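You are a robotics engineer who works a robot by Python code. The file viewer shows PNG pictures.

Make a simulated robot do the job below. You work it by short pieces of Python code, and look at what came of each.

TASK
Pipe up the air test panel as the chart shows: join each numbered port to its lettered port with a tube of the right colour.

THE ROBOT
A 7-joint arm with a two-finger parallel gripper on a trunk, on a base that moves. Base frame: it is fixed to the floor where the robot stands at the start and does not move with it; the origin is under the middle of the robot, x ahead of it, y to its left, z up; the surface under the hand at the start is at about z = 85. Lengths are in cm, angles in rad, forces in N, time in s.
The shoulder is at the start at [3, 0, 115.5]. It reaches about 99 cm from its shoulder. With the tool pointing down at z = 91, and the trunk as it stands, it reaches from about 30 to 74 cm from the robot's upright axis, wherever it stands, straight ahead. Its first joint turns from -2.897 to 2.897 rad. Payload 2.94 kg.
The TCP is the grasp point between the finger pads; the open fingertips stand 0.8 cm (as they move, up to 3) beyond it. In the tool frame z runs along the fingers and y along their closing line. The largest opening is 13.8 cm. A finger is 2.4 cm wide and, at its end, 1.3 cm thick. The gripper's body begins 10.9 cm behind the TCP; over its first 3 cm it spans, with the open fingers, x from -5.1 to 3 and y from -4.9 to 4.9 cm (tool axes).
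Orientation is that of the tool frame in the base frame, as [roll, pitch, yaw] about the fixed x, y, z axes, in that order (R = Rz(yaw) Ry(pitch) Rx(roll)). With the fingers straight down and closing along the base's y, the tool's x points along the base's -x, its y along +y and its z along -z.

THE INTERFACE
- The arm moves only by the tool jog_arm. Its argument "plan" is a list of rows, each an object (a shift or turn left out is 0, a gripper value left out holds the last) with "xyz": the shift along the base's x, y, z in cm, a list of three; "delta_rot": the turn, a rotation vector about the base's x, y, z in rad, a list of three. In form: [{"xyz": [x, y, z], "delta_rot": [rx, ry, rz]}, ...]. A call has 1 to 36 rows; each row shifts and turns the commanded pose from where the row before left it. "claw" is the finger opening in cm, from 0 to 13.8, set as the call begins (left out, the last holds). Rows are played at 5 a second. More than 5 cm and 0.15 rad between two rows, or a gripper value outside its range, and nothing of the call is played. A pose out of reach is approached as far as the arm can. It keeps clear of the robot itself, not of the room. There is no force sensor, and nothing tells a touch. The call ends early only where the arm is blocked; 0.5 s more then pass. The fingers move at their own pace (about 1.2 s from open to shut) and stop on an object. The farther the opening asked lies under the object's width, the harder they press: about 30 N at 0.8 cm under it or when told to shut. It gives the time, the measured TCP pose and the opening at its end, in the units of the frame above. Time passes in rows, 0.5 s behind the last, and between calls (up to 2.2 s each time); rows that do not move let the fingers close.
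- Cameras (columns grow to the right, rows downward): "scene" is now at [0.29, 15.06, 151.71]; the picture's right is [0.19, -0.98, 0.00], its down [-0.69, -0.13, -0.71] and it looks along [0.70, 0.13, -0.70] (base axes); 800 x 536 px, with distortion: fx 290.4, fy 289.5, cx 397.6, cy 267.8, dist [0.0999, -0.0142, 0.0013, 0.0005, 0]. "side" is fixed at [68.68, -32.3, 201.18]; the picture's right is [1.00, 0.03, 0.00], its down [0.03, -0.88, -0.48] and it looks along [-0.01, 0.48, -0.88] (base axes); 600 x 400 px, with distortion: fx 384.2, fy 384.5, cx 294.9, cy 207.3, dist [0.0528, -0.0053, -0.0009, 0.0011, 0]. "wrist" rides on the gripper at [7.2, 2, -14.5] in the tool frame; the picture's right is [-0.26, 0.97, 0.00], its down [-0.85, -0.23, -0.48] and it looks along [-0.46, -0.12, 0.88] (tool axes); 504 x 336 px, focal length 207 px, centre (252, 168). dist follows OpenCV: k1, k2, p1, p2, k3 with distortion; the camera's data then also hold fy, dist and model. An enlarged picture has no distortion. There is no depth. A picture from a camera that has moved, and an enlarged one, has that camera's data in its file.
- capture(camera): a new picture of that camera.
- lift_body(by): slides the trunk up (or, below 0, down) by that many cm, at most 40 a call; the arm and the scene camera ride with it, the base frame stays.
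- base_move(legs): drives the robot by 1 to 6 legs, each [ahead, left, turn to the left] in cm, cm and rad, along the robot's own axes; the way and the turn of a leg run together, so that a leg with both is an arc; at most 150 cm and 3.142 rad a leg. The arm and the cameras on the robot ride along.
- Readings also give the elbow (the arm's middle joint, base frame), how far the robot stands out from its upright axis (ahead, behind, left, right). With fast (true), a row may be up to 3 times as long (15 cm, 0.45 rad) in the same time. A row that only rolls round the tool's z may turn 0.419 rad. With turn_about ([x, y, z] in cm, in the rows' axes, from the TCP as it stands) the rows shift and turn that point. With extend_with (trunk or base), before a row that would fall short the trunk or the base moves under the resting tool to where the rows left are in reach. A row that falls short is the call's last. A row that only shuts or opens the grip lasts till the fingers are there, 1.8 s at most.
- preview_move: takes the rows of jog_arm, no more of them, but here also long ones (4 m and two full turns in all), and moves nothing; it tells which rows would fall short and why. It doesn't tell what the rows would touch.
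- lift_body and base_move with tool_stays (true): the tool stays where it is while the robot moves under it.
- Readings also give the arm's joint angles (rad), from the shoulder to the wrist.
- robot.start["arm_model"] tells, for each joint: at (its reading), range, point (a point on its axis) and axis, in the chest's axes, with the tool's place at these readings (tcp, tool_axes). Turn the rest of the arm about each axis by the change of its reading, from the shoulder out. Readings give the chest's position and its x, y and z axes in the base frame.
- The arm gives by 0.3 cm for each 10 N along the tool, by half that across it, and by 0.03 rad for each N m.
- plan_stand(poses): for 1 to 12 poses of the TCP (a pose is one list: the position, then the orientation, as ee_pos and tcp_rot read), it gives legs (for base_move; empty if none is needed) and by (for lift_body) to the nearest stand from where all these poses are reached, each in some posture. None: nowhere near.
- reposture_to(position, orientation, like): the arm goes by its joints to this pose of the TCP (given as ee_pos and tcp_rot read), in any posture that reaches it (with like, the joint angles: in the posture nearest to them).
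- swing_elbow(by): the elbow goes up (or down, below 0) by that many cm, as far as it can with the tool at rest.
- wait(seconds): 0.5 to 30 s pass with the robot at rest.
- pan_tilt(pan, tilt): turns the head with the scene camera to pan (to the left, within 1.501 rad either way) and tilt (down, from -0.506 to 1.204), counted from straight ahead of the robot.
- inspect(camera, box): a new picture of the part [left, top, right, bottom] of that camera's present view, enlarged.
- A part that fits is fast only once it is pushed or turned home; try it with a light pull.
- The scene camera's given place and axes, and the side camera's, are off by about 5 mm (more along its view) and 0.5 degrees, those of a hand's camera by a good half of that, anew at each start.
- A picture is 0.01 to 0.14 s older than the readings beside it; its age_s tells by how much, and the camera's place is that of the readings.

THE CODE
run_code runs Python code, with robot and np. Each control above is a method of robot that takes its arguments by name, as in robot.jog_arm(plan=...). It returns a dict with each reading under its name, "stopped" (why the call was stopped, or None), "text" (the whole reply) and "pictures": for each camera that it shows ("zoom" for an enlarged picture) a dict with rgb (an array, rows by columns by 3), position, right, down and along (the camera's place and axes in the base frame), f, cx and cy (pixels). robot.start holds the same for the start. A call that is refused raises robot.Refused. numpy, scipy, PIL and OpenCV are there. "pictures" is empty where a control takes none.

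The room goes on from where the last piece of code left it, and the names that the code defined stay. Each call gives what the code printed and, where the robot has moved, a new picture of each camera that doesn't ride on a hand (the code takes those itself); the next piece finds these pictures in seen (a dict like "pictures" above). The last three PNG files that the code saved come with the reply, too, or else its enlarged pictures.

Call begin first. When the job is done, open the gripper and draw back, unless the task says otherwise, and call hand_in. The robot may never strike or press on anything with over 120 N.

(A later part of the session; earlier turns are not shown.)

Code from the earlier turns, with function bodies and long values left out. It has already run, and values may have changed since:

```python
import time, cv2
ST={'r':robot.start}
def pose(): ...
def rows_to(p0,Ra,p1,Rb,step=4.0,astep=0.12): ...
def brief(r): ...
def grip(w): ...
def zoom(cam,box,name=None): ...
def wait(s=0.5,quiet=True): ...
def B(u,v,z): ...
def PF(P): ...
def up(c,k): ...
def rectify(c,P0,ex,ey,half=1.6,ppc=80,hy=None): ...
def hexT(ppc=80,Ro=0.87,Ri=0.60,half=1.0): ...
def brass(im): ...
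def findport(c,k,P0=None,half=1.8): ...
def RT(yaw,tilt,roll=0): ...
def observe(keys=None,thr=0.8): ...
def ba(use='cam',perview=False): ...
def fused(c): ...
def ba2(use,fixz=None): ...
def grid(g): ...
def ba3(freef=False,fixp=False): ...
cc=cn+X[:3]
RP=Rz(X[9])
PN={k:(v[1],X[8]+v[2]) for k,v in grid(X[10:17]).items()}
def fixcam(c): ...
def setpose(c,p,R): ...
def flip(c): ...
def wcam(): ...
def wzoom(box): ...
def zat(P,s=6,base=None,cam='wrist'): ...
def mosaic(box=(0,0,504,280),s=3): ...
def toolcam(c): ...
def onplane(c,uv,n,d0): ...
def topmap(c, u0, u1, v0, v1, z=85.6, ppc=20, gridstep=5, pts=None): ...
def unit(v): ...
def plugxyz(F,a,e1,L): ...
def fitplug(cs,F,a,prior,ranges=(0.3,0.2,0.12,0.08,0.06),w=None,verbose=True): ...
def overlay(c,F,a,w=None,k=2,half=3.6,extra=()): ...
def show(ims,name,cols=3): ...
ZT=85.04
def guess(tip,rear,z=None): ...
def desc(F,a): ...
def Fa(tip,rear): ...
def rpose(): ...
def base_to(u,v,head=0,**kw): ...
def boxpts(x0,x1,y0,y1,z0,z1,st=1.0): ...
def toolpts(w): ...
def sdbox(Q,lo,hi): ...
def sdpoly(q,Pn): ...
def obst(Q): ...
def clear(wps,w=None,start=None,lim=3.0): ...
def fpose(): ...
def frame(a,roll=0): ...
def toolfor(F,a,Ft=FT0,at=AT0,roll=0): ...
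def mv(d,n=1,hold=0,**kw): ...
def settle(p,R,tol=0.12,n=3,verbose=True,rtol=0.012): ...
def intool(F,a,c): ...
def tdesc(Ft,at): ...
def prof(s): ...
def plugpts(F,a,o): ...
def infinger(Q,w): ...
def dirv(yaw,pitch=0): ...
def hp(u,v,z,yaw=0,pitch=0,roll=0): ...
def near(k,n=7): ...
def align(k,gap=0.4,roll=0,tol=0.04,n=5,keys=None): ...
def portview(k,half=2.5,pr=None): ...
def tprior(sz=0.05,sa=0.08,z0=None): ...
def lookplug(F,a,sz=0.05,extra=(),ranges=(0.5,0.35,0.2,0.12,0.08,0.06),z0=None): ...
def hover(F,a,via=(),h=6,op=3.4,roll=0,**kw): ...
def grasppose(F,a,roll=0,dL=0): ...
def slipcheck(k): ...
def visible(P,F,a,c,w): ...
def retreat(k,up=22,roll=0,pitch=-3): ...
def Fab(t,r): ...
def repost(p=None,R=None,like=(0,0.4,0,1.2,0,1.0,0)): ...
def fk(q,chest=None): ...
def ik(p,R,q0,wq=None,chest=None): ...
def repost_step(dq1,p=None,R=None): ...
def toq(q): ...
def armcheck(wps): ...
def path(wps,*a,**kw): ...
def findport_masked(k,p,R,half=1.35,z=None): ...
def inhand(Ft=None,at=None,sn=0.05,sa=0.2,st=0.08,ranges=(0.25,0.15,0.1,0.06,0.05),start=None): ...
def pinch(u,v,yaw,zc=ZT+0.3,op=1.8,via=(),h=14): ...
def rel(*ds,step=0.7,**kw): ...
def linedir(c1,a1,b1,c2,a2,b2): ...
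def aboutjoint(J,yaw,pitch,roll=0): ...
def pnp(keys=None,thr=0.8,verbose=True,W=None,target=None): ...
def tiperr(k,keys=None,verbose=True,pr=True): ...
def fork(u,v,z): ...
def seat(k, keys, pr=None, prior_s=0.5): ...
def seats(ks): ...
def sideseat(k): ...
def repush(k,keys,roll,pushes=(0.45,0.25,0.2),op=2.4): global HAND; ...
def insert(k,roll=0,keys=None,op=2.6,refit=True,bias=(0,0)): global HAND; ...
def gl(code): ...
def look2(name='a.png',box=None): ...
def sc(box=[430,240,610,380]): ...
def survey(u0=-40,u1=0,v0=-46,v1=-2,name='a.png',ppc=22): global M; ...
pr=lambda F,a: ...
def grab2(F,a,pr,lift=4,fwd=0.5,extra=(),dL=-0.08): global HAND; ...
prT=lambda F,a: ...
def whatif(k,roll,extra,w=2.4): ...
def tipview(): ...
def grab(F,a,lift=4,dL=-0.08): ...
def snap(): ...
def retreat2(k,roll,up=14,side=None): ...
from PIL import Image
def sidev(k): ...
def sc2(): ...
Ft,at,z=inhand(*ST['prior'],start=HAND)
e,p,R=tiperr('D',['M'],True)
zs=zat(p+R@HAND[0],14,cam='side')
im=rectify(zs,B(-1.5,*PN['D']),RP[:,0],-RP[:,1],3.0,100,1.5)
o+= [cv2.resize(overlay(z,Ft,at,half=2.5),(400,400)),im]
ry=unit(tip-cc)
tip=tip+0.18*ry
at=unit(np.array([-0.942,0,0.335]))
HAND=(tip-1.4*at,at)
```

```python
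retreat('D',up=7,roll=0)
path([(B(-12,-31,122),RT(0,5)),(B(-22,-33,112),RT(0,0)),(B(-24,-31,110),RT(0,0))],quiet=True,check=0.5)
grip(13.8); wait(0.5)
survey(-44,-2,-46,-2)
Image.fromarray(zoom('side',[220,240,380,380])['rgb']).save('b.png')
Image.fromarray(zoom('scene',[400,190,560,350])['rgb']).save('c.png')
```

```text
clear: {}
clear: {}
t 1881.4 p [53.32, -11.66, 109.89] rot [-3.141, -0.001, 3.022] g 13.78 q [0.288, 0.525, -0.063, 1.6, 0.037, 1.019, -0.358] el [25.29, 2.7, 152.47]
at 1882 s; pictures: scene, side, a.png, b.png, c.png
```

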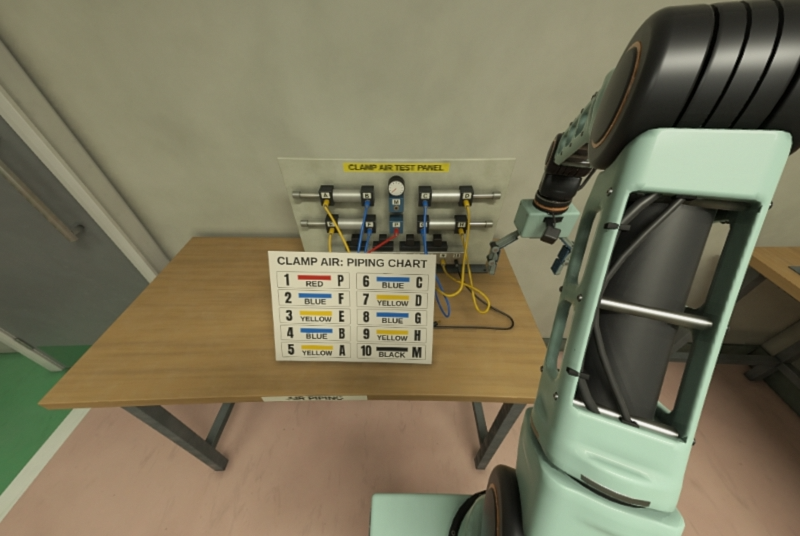

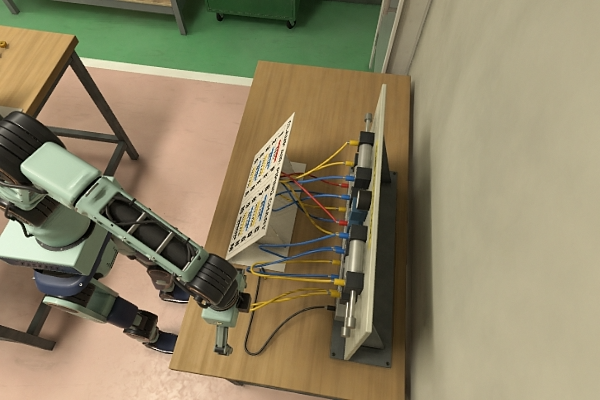

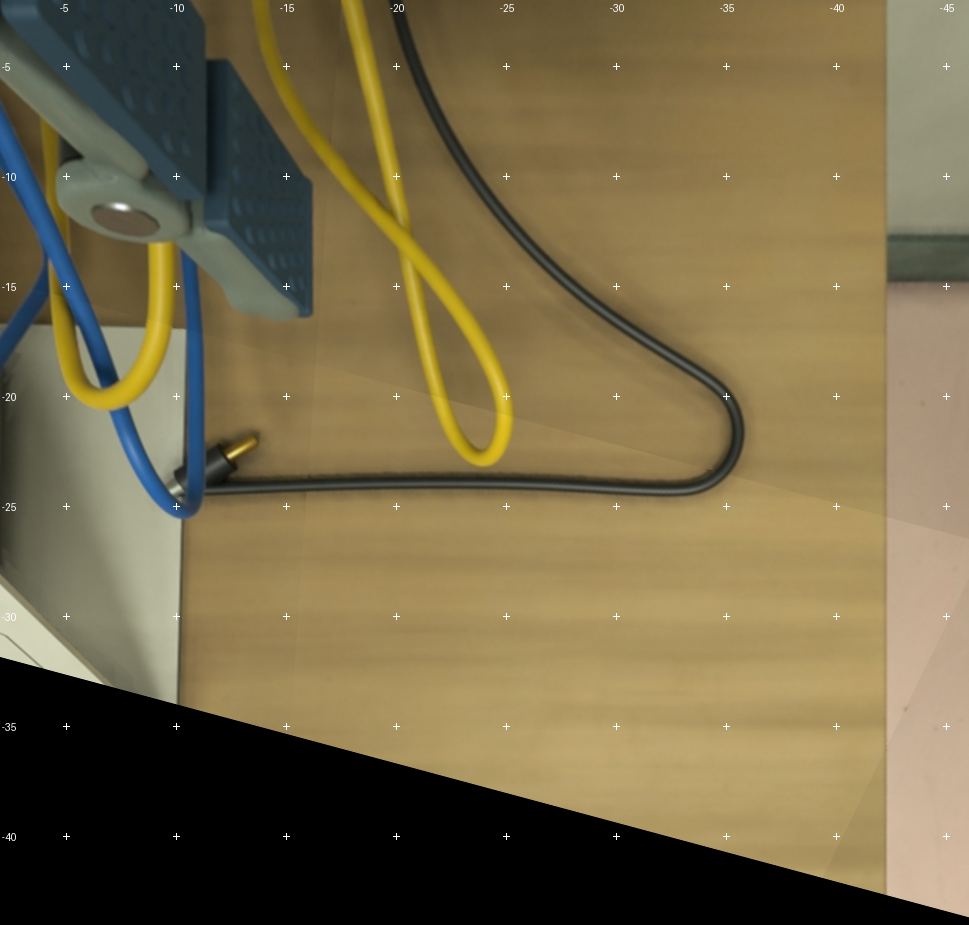

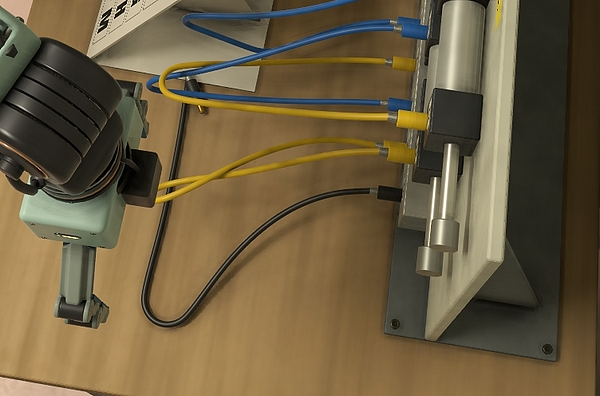

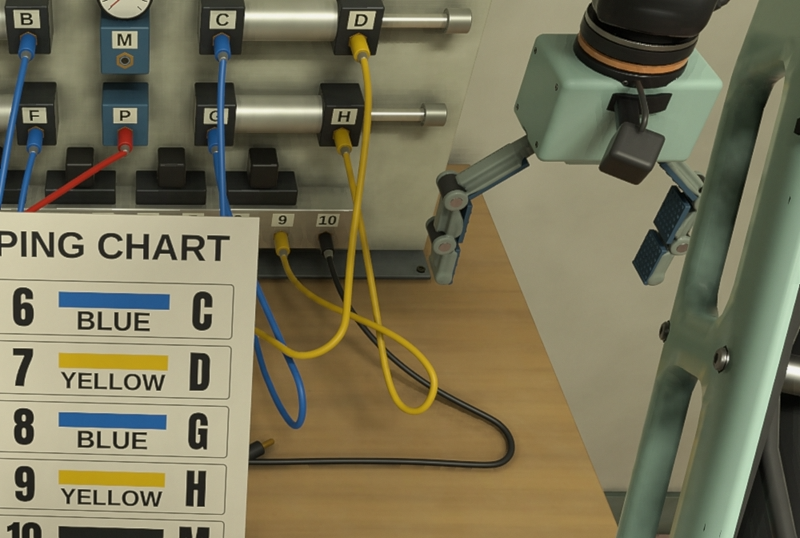

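```python
grip(1.8)
p,R=pinch(-24.1,-29.8,90,op=1.8,via=[(B(-24,-32,108),RT(45,0))],h=14)
o=[tipview(),flip(wcam())['rgb']]
p[2]=87.93
path([(p,R)],step=0.8,quiet=True,check=None); settle(p,R,tol=0.13,n=2); o.append(tipview())
show(o,'a.png')
```

```text
t 1883.3 p [53.32, -11.66, 109.89] rot [-3.141, -0.001, 3.022] g 1.81 q [0.288, 0.525, -0.063, 1.6, 0.037, 1.019, -0.358] el [25.29, 2.53, 152.64]  
clear: {}
 err [ 0.02 -0.01  0.03] [-6. -2.  1.];
at 1889 s; pictures: scene, side, a.png
```

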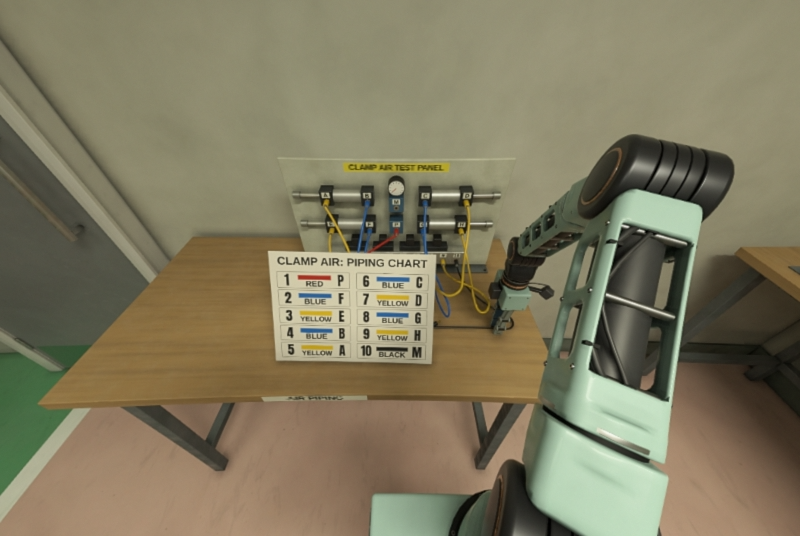

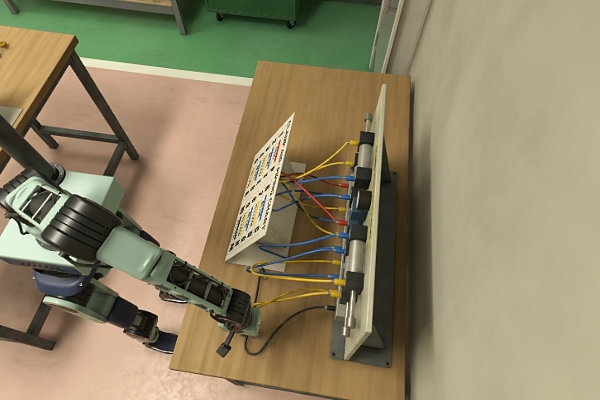

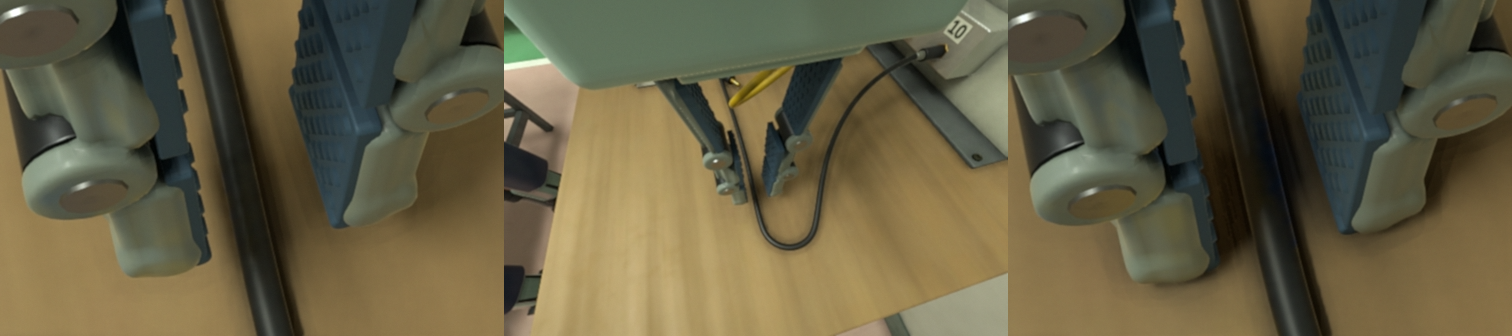

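```python
r=grip(0.3); wait(0.5); o=[cv2.resize(tipview(),(450,300))]; print(ST['r']['grip_width'])
def sv(): o.append(cv2.resize(zoom('side',[190,250,340,380])['rgb'],(450,297)))
def sc3(): o.append(cv2.resize(zoom('scene',[420,280,570,380])['rgb'],(450,302),interpolation=cv2.INTER_AREA))
if 0.45<ST['r']['grip_width']<0.75:
    path([(B(-24,-30.5,88.3),RT(90,0)),(B(-23.5,-35,88.4),RT(95,0))],step=0.8,quiet=True,check=None); sv(); sc3()
    path([(B(-24,-35.8,88.4),RT(112,0)),(B(-24.5,-35.8,88.4),RT(128,0))],step=0.8,astep=0.06,quiet=True,check=None); wait(0.5); sv(); sc3(); print(ST['r']['grip_width'])
show(o,'a.png')
```

```text
t 1890.1 p [53.67, -10.68, 87.98] rot [3.139, 0.005, -1.696] g 0.56 q [0.473, 0.92, 0.213, 1.656, -0.293, 0.6, -1.663] el [32.09, -5.49, 142.04]  
0.55
0.55
at 1896 s; pictures: scene, side, a.png
```

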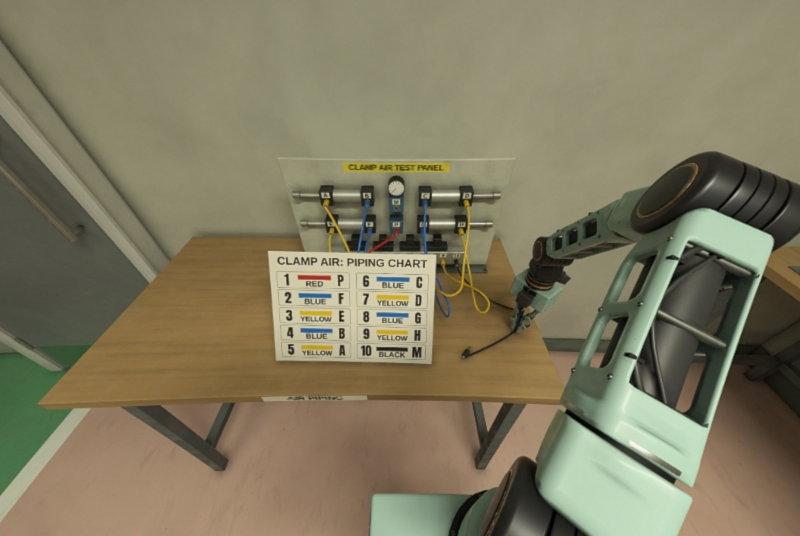

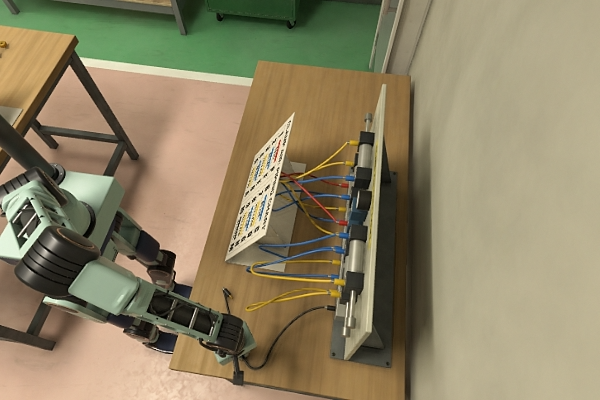

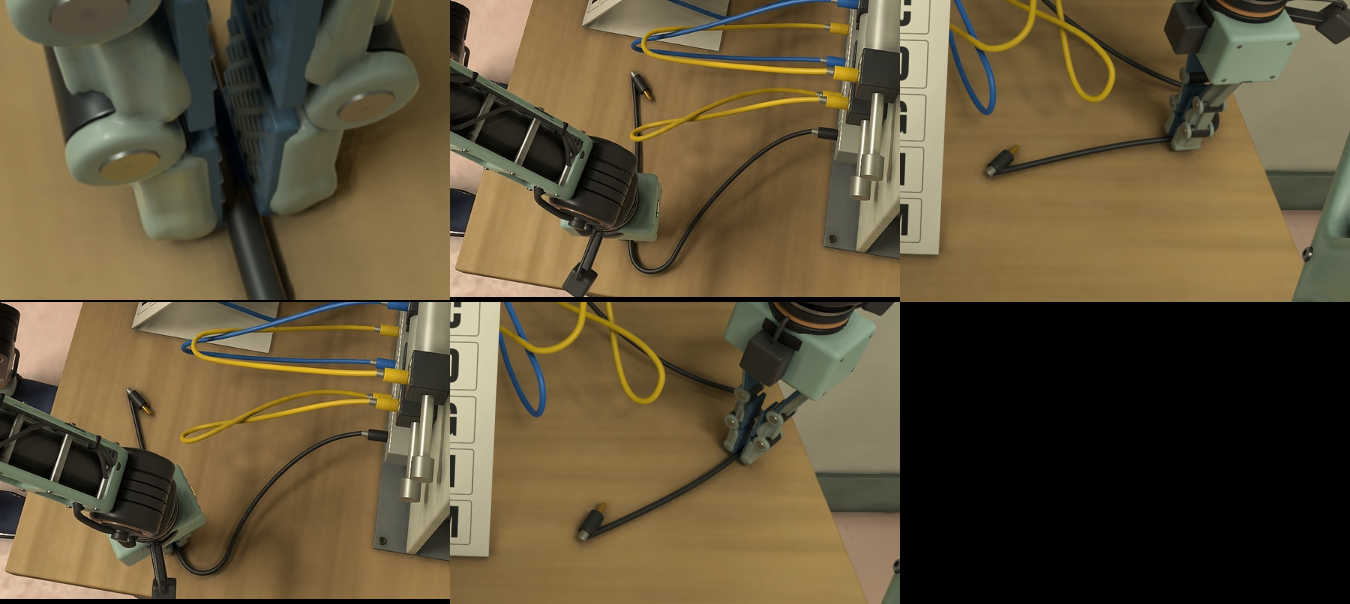

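```python
o=[]
path([(B(-25,-35.8,88.3),RT(136,0)),(B(-25,-35.8,87.98),RT(134,0))],step=0.5,astep=0.06,quiet=True,check=None); wait(1.5); sv(); sc3()
grip(1.6); wait(1.0); rel((0,0,3),(0,0,10),step=1.5,check=None); wait(0.5); sv(); sc3()
show(o,'b.png',cols=2)
path([(B(-27,-33,108),RT(70,0)),(B(-30,-31,110),RT(0,0))],quiet=True,check=0.5)
grip(13.8); wait(0.5)
survey(-46,-6,-46,-6)
```

```text
t 1899.3 p [51.93, -16.5, 88.0] rot [3.141, -0.003, -0.93] g 1.66 q [0.7, 0.969, 0.387, 1.611, -0.534, 0.667, -2.37] el [28.6, -10.96, 140.81]  
clear: {}
t 1908.9 p [47.47, -11.29, 109.91] rot [-3.137, 0.002, 3.021] g 13.79 q [0.412, 0.389, 0.044, 1.813, -0.023, 0.935, -0.354] el [20.67, 2.64, 155.2]
at 1909 s; pictures: scene, side, b.png, a.png
```

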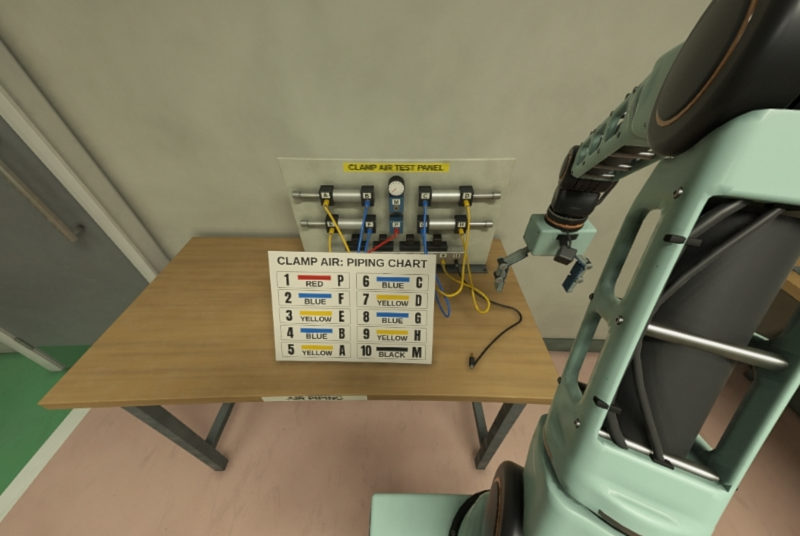

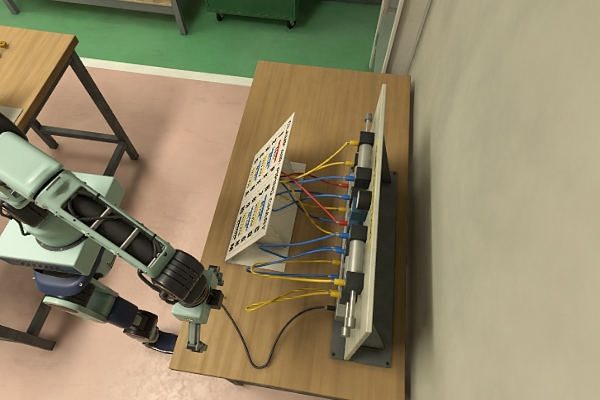

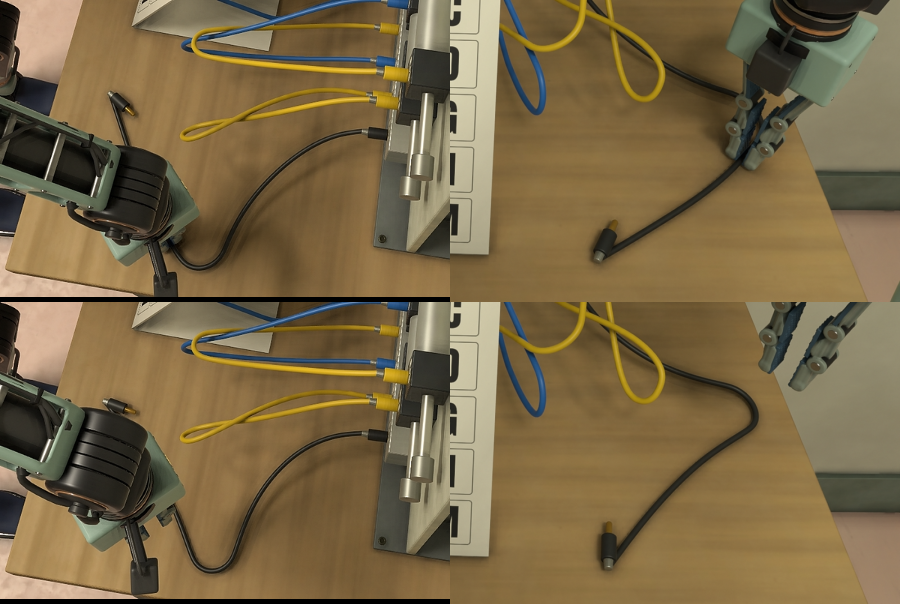

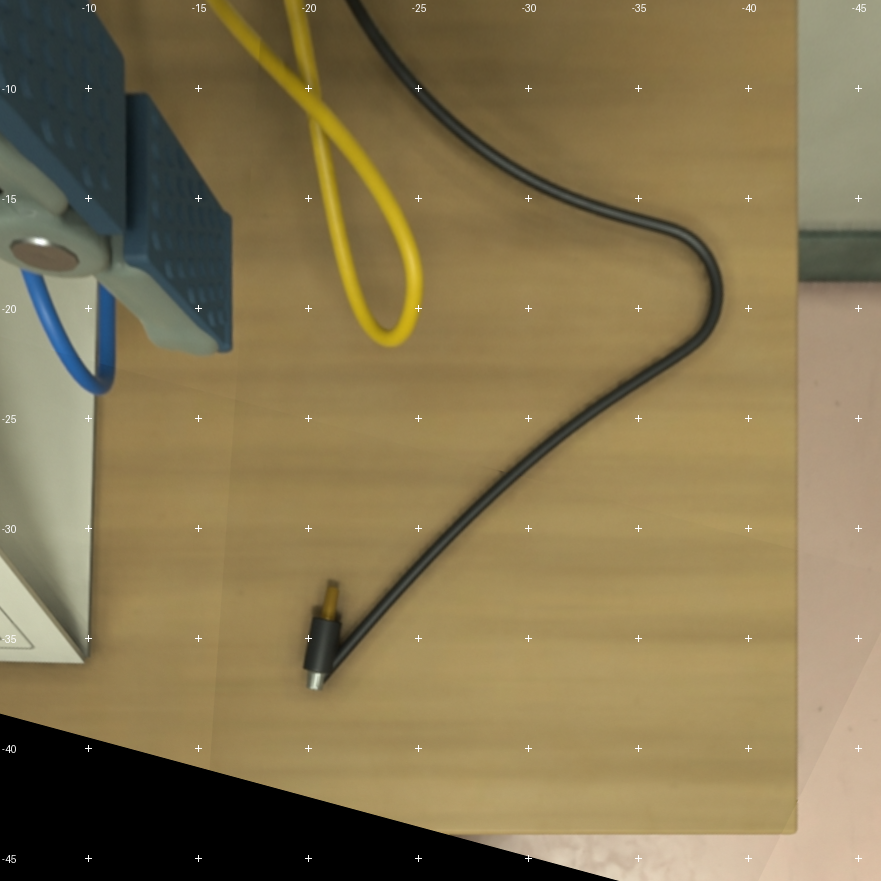

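```python
F,a=Fa((-32.5,-21.1),(-36.9,-20.3)); print(desc(F,a))
grip(1.8)
P=PF(F+1.6*a)
p,R=pinch(P[0],P[1],-10,op=1.8,via=[(B(-32,-25,106),RT(-5,0))],h=14)
F,a,z=lookplug(F,a)
W=flip(wcam())
show([overlay(z,F,a),cv2.resize(W['rgb'],(756,504))],'a.png')
```

```text
F [-33.81 -20.86  85.74] yaw -10.3 pitch 0.0
t 1910.8 p [47.47, -11.29, 109.91] rot [-3.137, 0.002, 3.021] g 1.73 q [0.412, 0.389, 0.044, 1.813, -0.023, 0.935, -0.354] el [20.67, 2.64, 155.2]  
clear: {}
fit n 78 med err 0.009 out 3 sd [0.011 0.009 0.042 0.007 0.011]
   F [-34.17 -20.8   85.85] yaw -10.4 pitch 3.3
at 1914 s; pictures: scene, side, a.png
```

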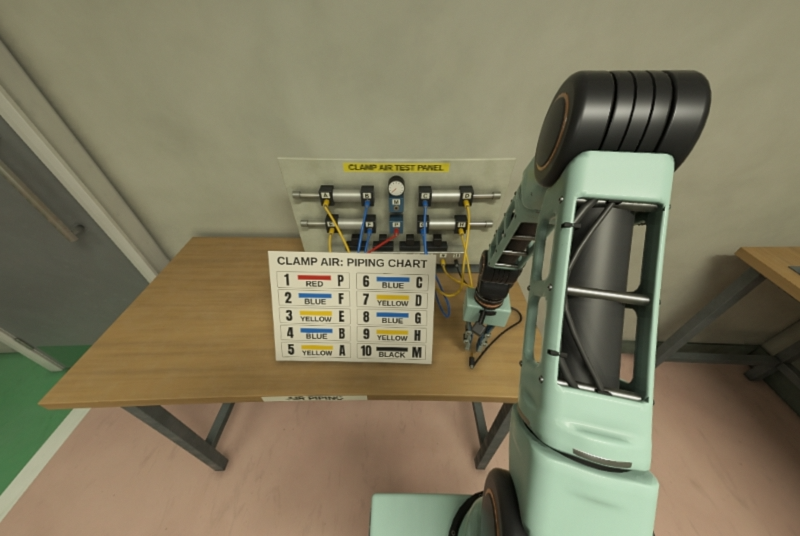

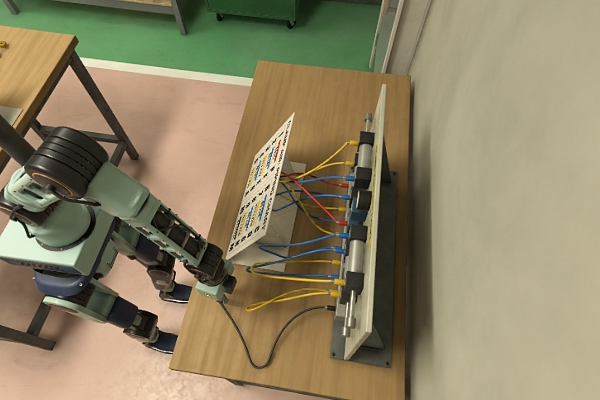

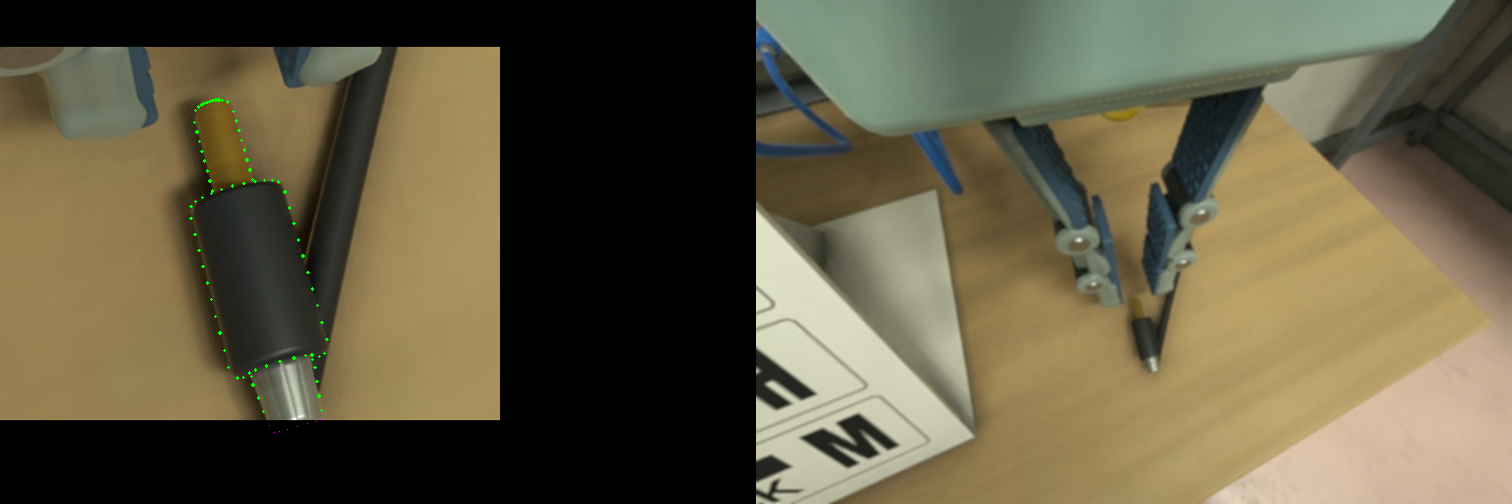

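```python
grip(1.4)
ah=unit(a*[1,1,0]); side=dirv(80,0)
R=RT(-10.4,0); p=F+1.7*ah+0.25*side; p[2]=88.02
path([(p+[0,0,2.0],R),(p+[0,0,1.2],R)],step=0.7,quiet=True,check=None); settle(p+[0,0,1.2],R,tol=0.12,n=2)
o=[tipview()]
path([(p,R)],step=0.5,quiet=True,check=None); wait(0.5); print(PF(fpose()[0]),PF(p))
o.append(tipview()); o.append(cv2.resize(zat(F,14,cam='scene')['rgb'],(504,336)))
show(o,'a.png')
```

```text
t 1915.0 p [46.58, -0.99, 90.66] rot [3.136, 0.001, 2.848] g 1.34 q [0.201, 0.688, 0.028, 2.053, -0.031, 0.403, 0.026] el [30.37, 3.39, 148.62]  
 err [0.09 0.02 0.05] [ 4.  0. -2.];
[-32.203 -20.947  87.957] [-32.453 -20.865  88.02 ]
at 1918 s; pictures: scene, side, a.png
```

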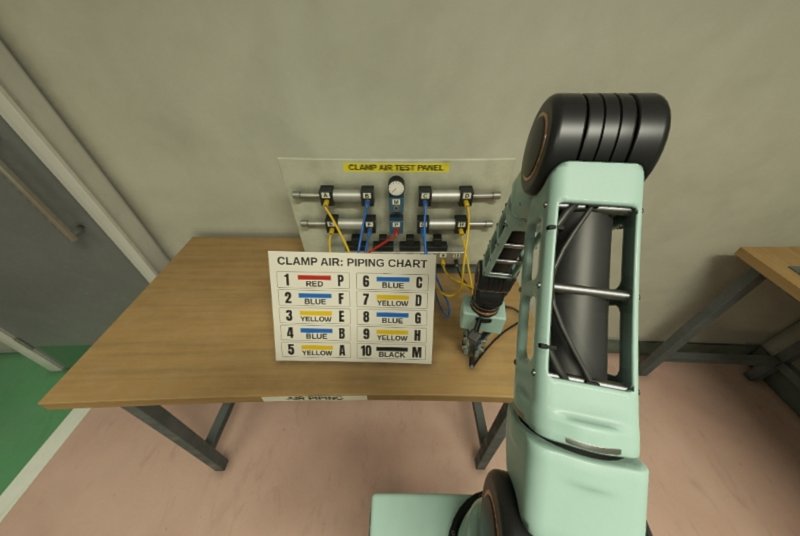

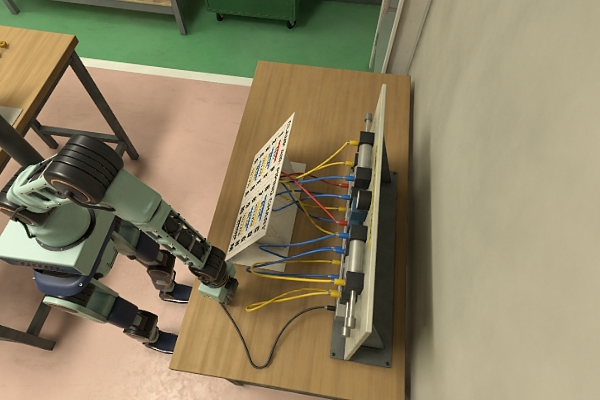

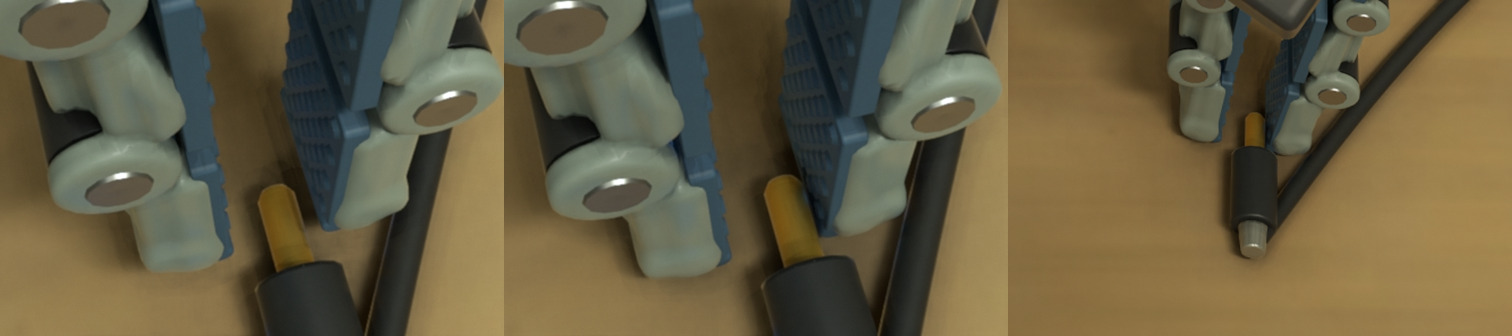

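```python
mv((-0.33,0.1,0),1,1)
r=grip(0.3); wait(0.5); o=[tipview()]
def pinp2(J,h,z=88.12): 
    return B(J[0],J[1],z)+4.85*dirv(h,0),RT(h,0)
if 0.45<ST['r']['grip_width']<0.75:
    wps=[pinp2((-37.3,-20.1),-6),pinp2((-37.3,-20.2),15),pinp2((-37.2,-20.3),40),pinp2((-37.0,-20.3),65),pinp2((-36.6,-20.3),90)]
    clear(wps,lim=2.5)
    path(wps,step=1.0,astep=0.1,quiet=True,check=None); wait(0.5); print(ST['r']['grip_width'])
    o.append(tipview()); o.append(cv2.resize(zoom('scene',[430,310,540,390])['rgb'],(504,336)))
show(o,'a.png')
```

```text
t 1919.2 p [46.47, -0.83, 87.98] rot [-3.135, -0.005, 2.834] g 0.58 q [0.173, 0.756, 0.009, 2.046, -0.031, 0.342, 0.052] el [31.89, 3.42, 146.82]  
clear: {'tip-table': (-0.0, 0), 'fing2-table': (2.39, 0), 'body-chart': (2.49, 4)}
0.58
at 1925 s; pictures: scene, side, a.png
```

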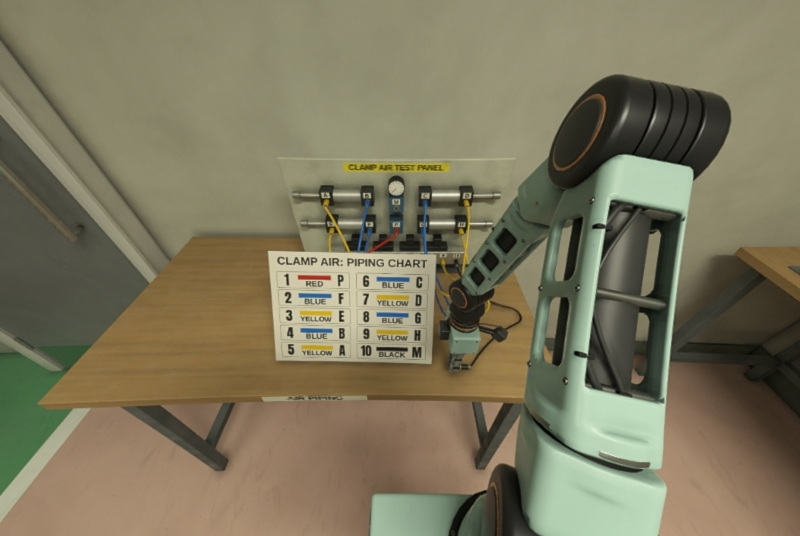

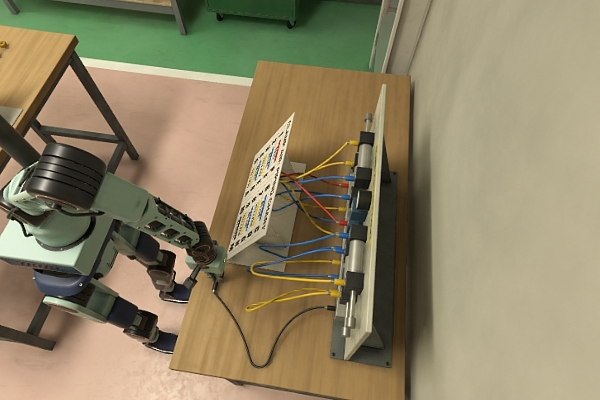

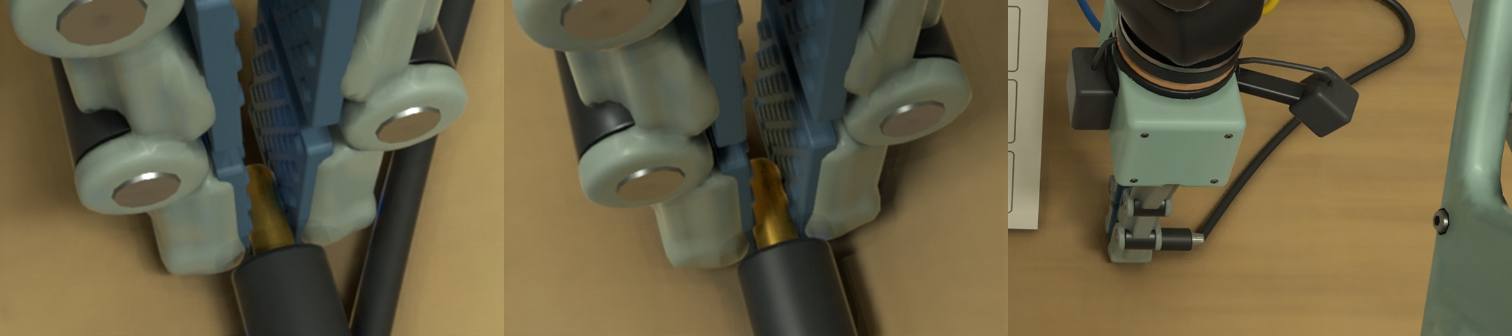

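```python
wps=[pinp2((-35.8,-20.0),108),pinp2((-35.0,-19.6),122),pinp2((-34.6,-19.3),128,88.05)]
clear(wps,lim=2.5)
path(wps,step=1.0,astep=0.1,quiet=True,check=None); wait(2.5); brief(ST['r'])
o=[cv2.resize(zoom('scene',[430,310,540,390])['rgb'],(504,336)),flip(wcam())['rgb']]
show(o,'a.png')
```

```text
clear: {'tip-table': (0.01, 2), 'fing2-table': (2.41, 2), 'fing-chart': (1.78, 1), 'fing2-chart': (2.43, 2)}
t 1929.2 p [42.02, 5.35, 88.0] rot [-3.14, 0.001, -1.024] g 0.58 q [0.426, 0.744, 0.421, 2.236, -0.949, 0.346, -1.424] el [29.51, -1.39, 147.27]
at 1929 s; pictures: scene, side, a.png
```

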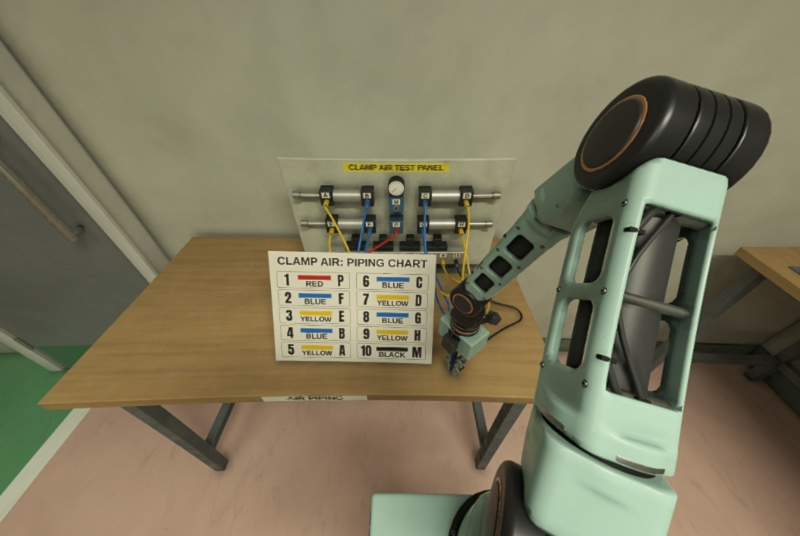

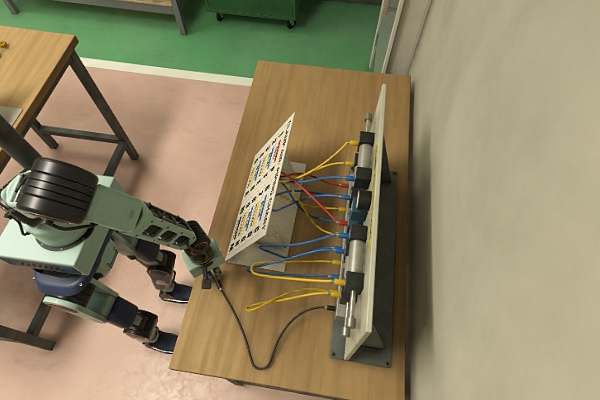

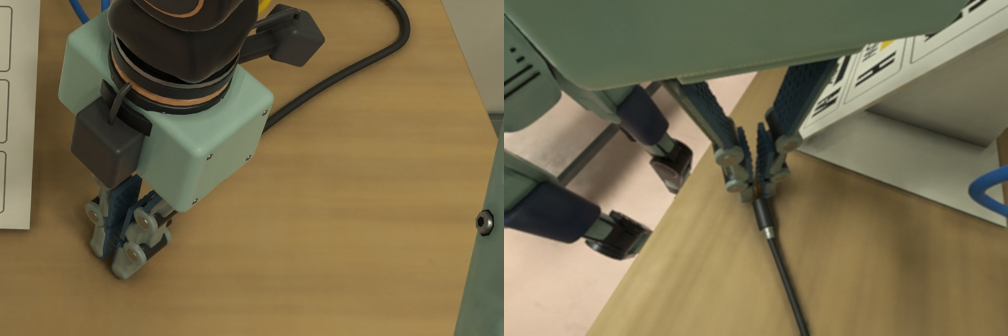

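```python
grip(1.3); wait(1.5); o=[tipview()]
rel((0,0,2),(0,-1,4),step=1.0,check=None); wait(1.0); o.append(flip(wcam())['rgb'])
F,a=Fab(B(-37.4,-15.7,ZT+0.7),B(-34.6,-19.3,ZT+0.7))
F,a,z=lookplug(F,a,ranges=(0.8,0.5,0.35,0.2,0.12,0.08,0.06)); o.append(cv2.resize(overlay(z,F,a),(336,336)))
show(o,'a.png')
p,R=toolfor(F,a); clear([(p+[0,0,6],R),(p,R)],w=3.0); print(armcheck([(p+[0,0,6],R),(p,R)])); print(robot.preview_move(plan=rows_to(*pose(),p+[0,0,6],R,15,0.4)+rows_to(p+[0,0,6],R,p,R,15,0.4))['text'])
```

```text
t 1929.8 p [42.02, 5.35, 88.0] rot [-3.14, 0.001, -1.024] g 1.28 q [0.426, 0.744, 0.421, 2.236, -0.949, 0.346, -1.424] el [29.51, -1.39, 147.27]  
fit n 83 med err 0.012 out 9 sd [0.006 0.013 0.044 0.009 0.01 ]
   F [-36.33 -16.35  85.81] yaw 131.7 pitch 2.5
clear: {'tip-table': (0.09, 1), 'fing2-table': (2.23, 1)}
(np.float64(0.7341568561144517), 9)
every row is in reach
at 1934 s; pictures: scene, side, a.png
```

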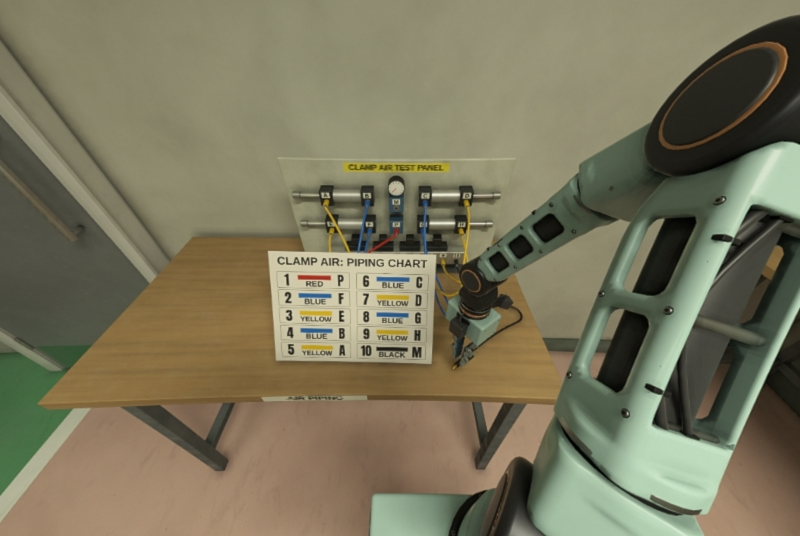

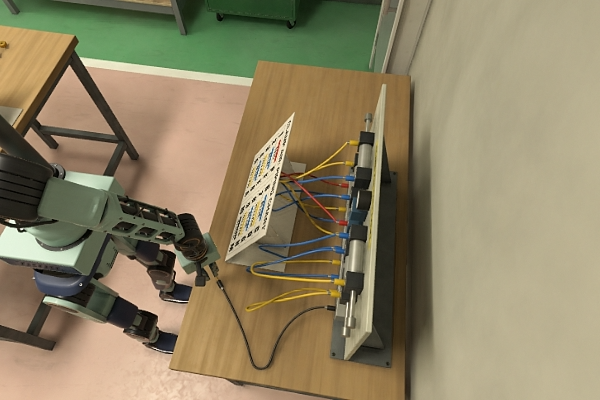

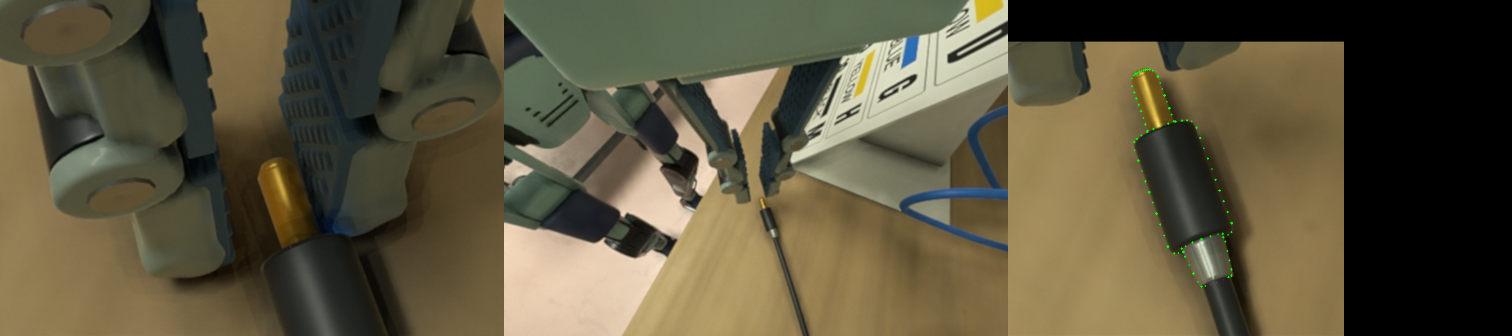

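```python
grip(3.0)
a=unit(a*[1,1,0]); p,R=toolfor(F,a); path([(p+[0,0,6],R)],step=2,quiet=True,check=0.5); wait(0.5); brief(ST['r'])
F,a,z=lookplug(F,a)
W=flip(wcam())
show([overlay(z,F,a,half=2.8),cv2.resize(W['rgb'],(756,504))],'a.png')
```

```text
t 1934.6 p [41.94, 4.21, 93.94] rot [-3.14, 0.001, -1.024] g 3.01 q [0.614, 0.616, 0.611, 2.258, -0.787, 0.483, -1.606] el [24.52, -2.76, 150.79]  
clear: {}
t 1936.2 p [44.55, 2.24, 94.59] rot [-3.138, 0.352, -0.966] g 3.01 q [0.88, 0.909, 0.824, 1.901, -0.518, 0.916, -2.091] el [24.42, -12.5, 143.31]  
fit n 79 med err 0.012 out 4 sd [0.015 0.028 0.042 0.005 0.006]
   F [-36.28 -16.36  85.75] yaw 131.5 pitch 1.2
at 1936 s; pictures: scene, side, a.png
```

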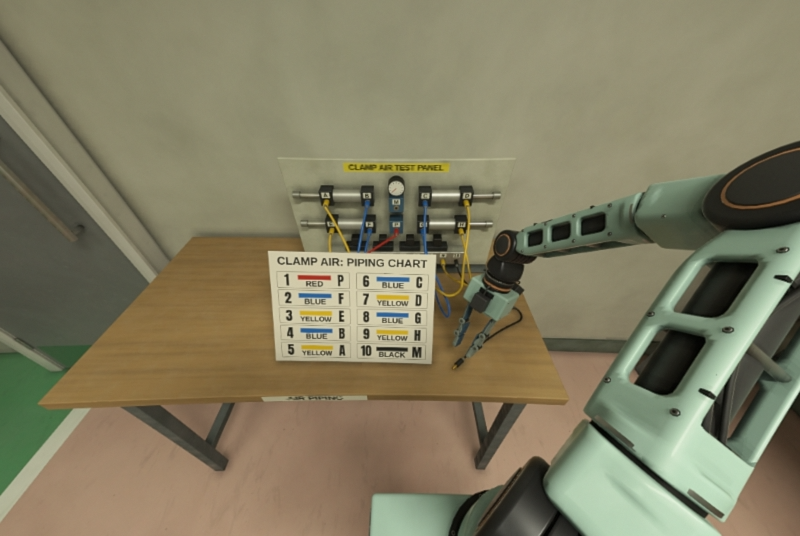

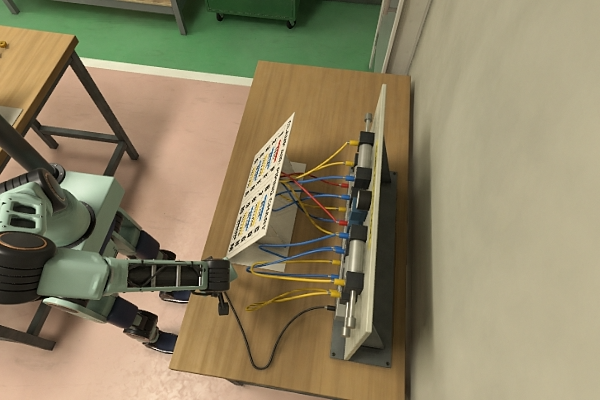

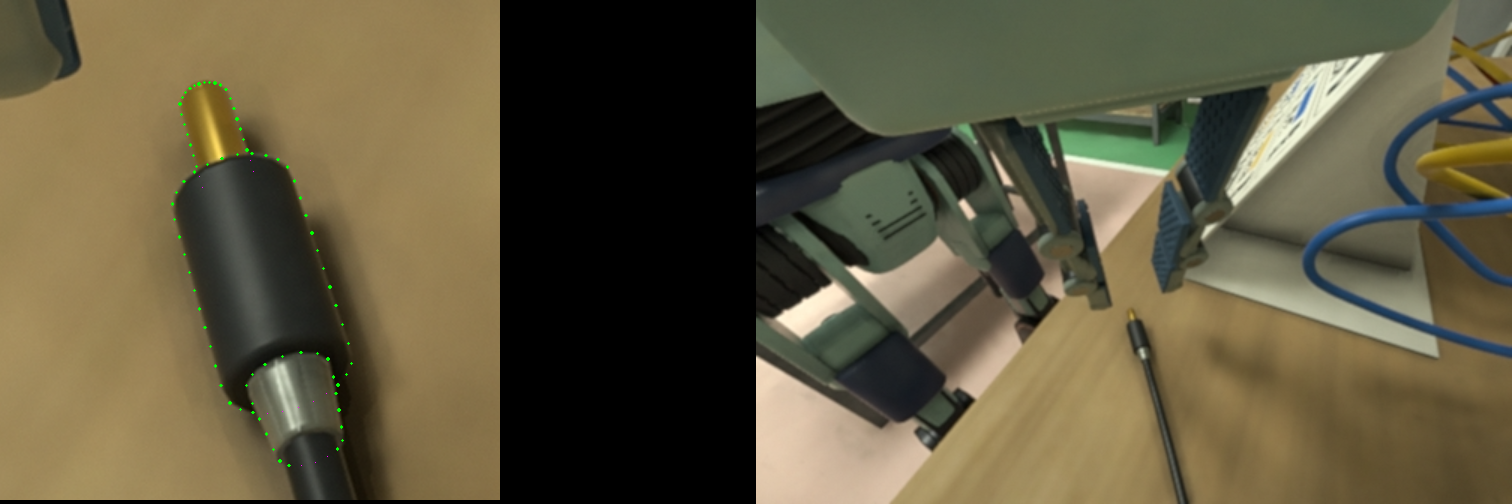

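```python
grab(F,a,lift=4)
print(HAND,ST['prior'])
```

```text
fit n 77 med err 0.014 out 3 sd [0.02  0.037 0.041 0.005 0.005]
F [-36.37 -16.38  85.72] yaw 131.4 pitch 0.7
fit n 77 med err 0.013 out 3 sd [0.022 0.041 0.041 0.005 0.005]
F [-36.32 -16.46  85.71] yaw 131.4 pitch 0.6
   before closing Ft [-1.34 -0.05  3.3 ] tilt 20.2 yaw 0.2
   grip 1.42
fit n 50 med err 0.009 out 1 sd [0.028 0.011 0.053 0.007 0.007]
Ft [-1.32  0.03  3.31] tilt 19.6 yaw 0.9 tip [-2.64  0.05  3.79]
(array([-1.323,  0.033,  3.315]), array([-0.942,  0.015,  0.336])) (array([-1.336,  0.   ,  3.304]), array([-0.938,  0.   ,  0.345]))
at 1941 s; pictures: scene, side, a.png
```

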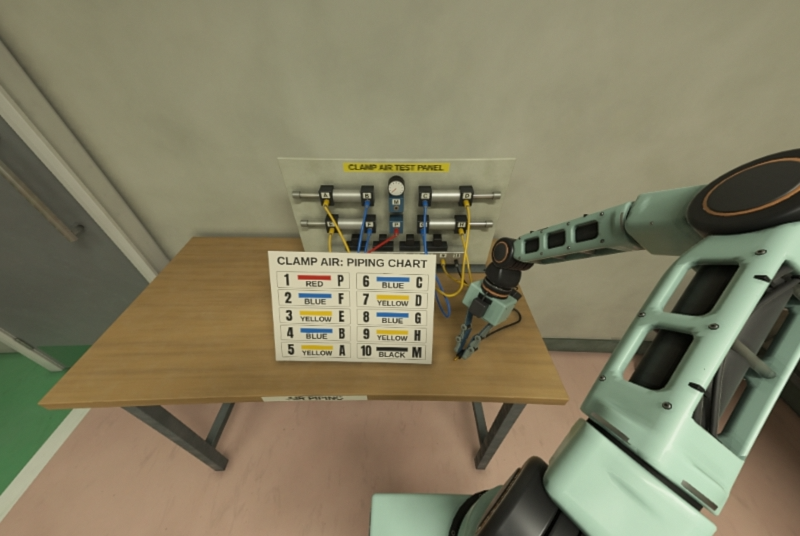

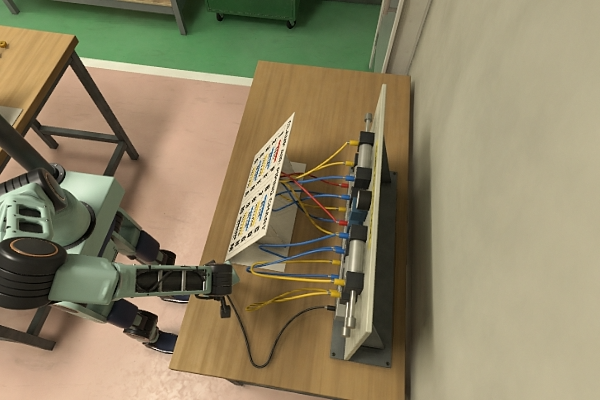

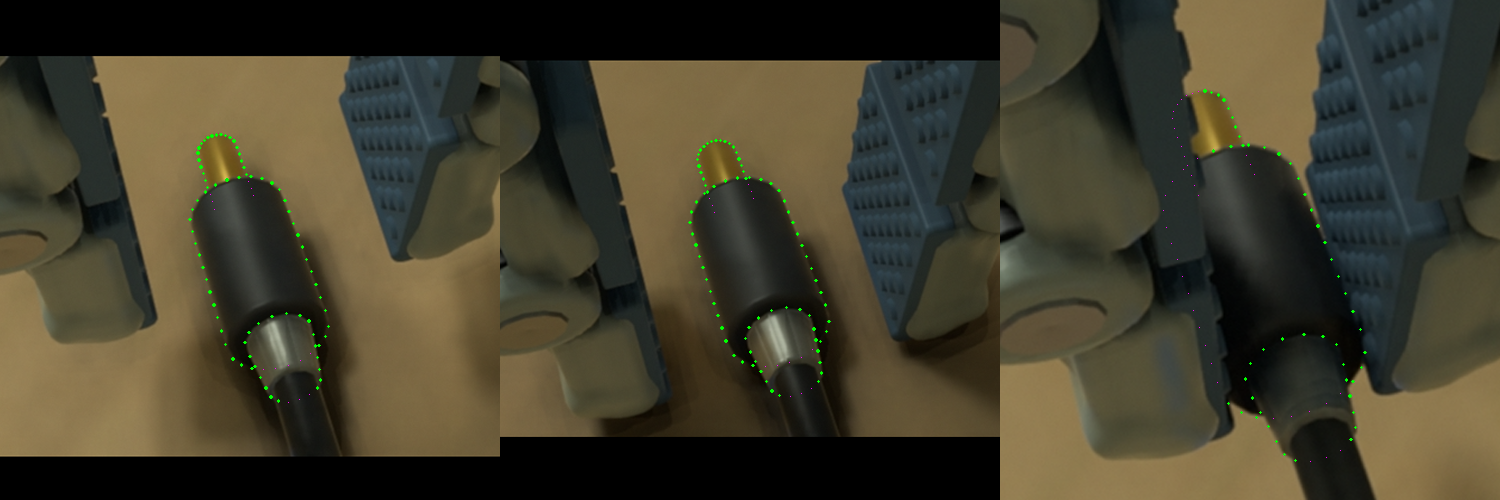

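```python
o=[]
def sc2(): o.append(cv2.resize(zoom('scene',[390,170,590,370])['rgb'],(450,302),interpolation=cv2.INTER_AREA))
path([hp(-36,-20,96,128,3,0),hp(-32,-25,104,115,12,0)],step=2,quiet=True,check=0.8); snap(); sc2(); brief(ST['r'])
path([hp(-26,-26,110.5,100,18,0),hp(-21,-24,115,88,18,0)],step=2,quiet=True,check=0.8); wait(0.5); snap(); sc2(); brief(ST['r'])
show(o,'a.png',cols=2)
```

```text
clear: {}
t 1943.4 p [47.39, -7.95, 106.11] rot [3.136, 0.552, -1.274] g 1.42 q [1.061, 0.92, 0.892, 1.506, -0.262, 1.368, -2.161] el [20.08, -15.63, 143.2]  
clear: {}
t 1946.2 p [56.81, -8.31, 116.87] rot [-3.138, 0.653, -1.741] g 1.42 q [1.007, 0.874, 0.895, 1.248, -0.007, 1.417, -1.791] el [21.05, -13.74, 144.39]
at 1946 s; pictures: scene, side, a.png
```

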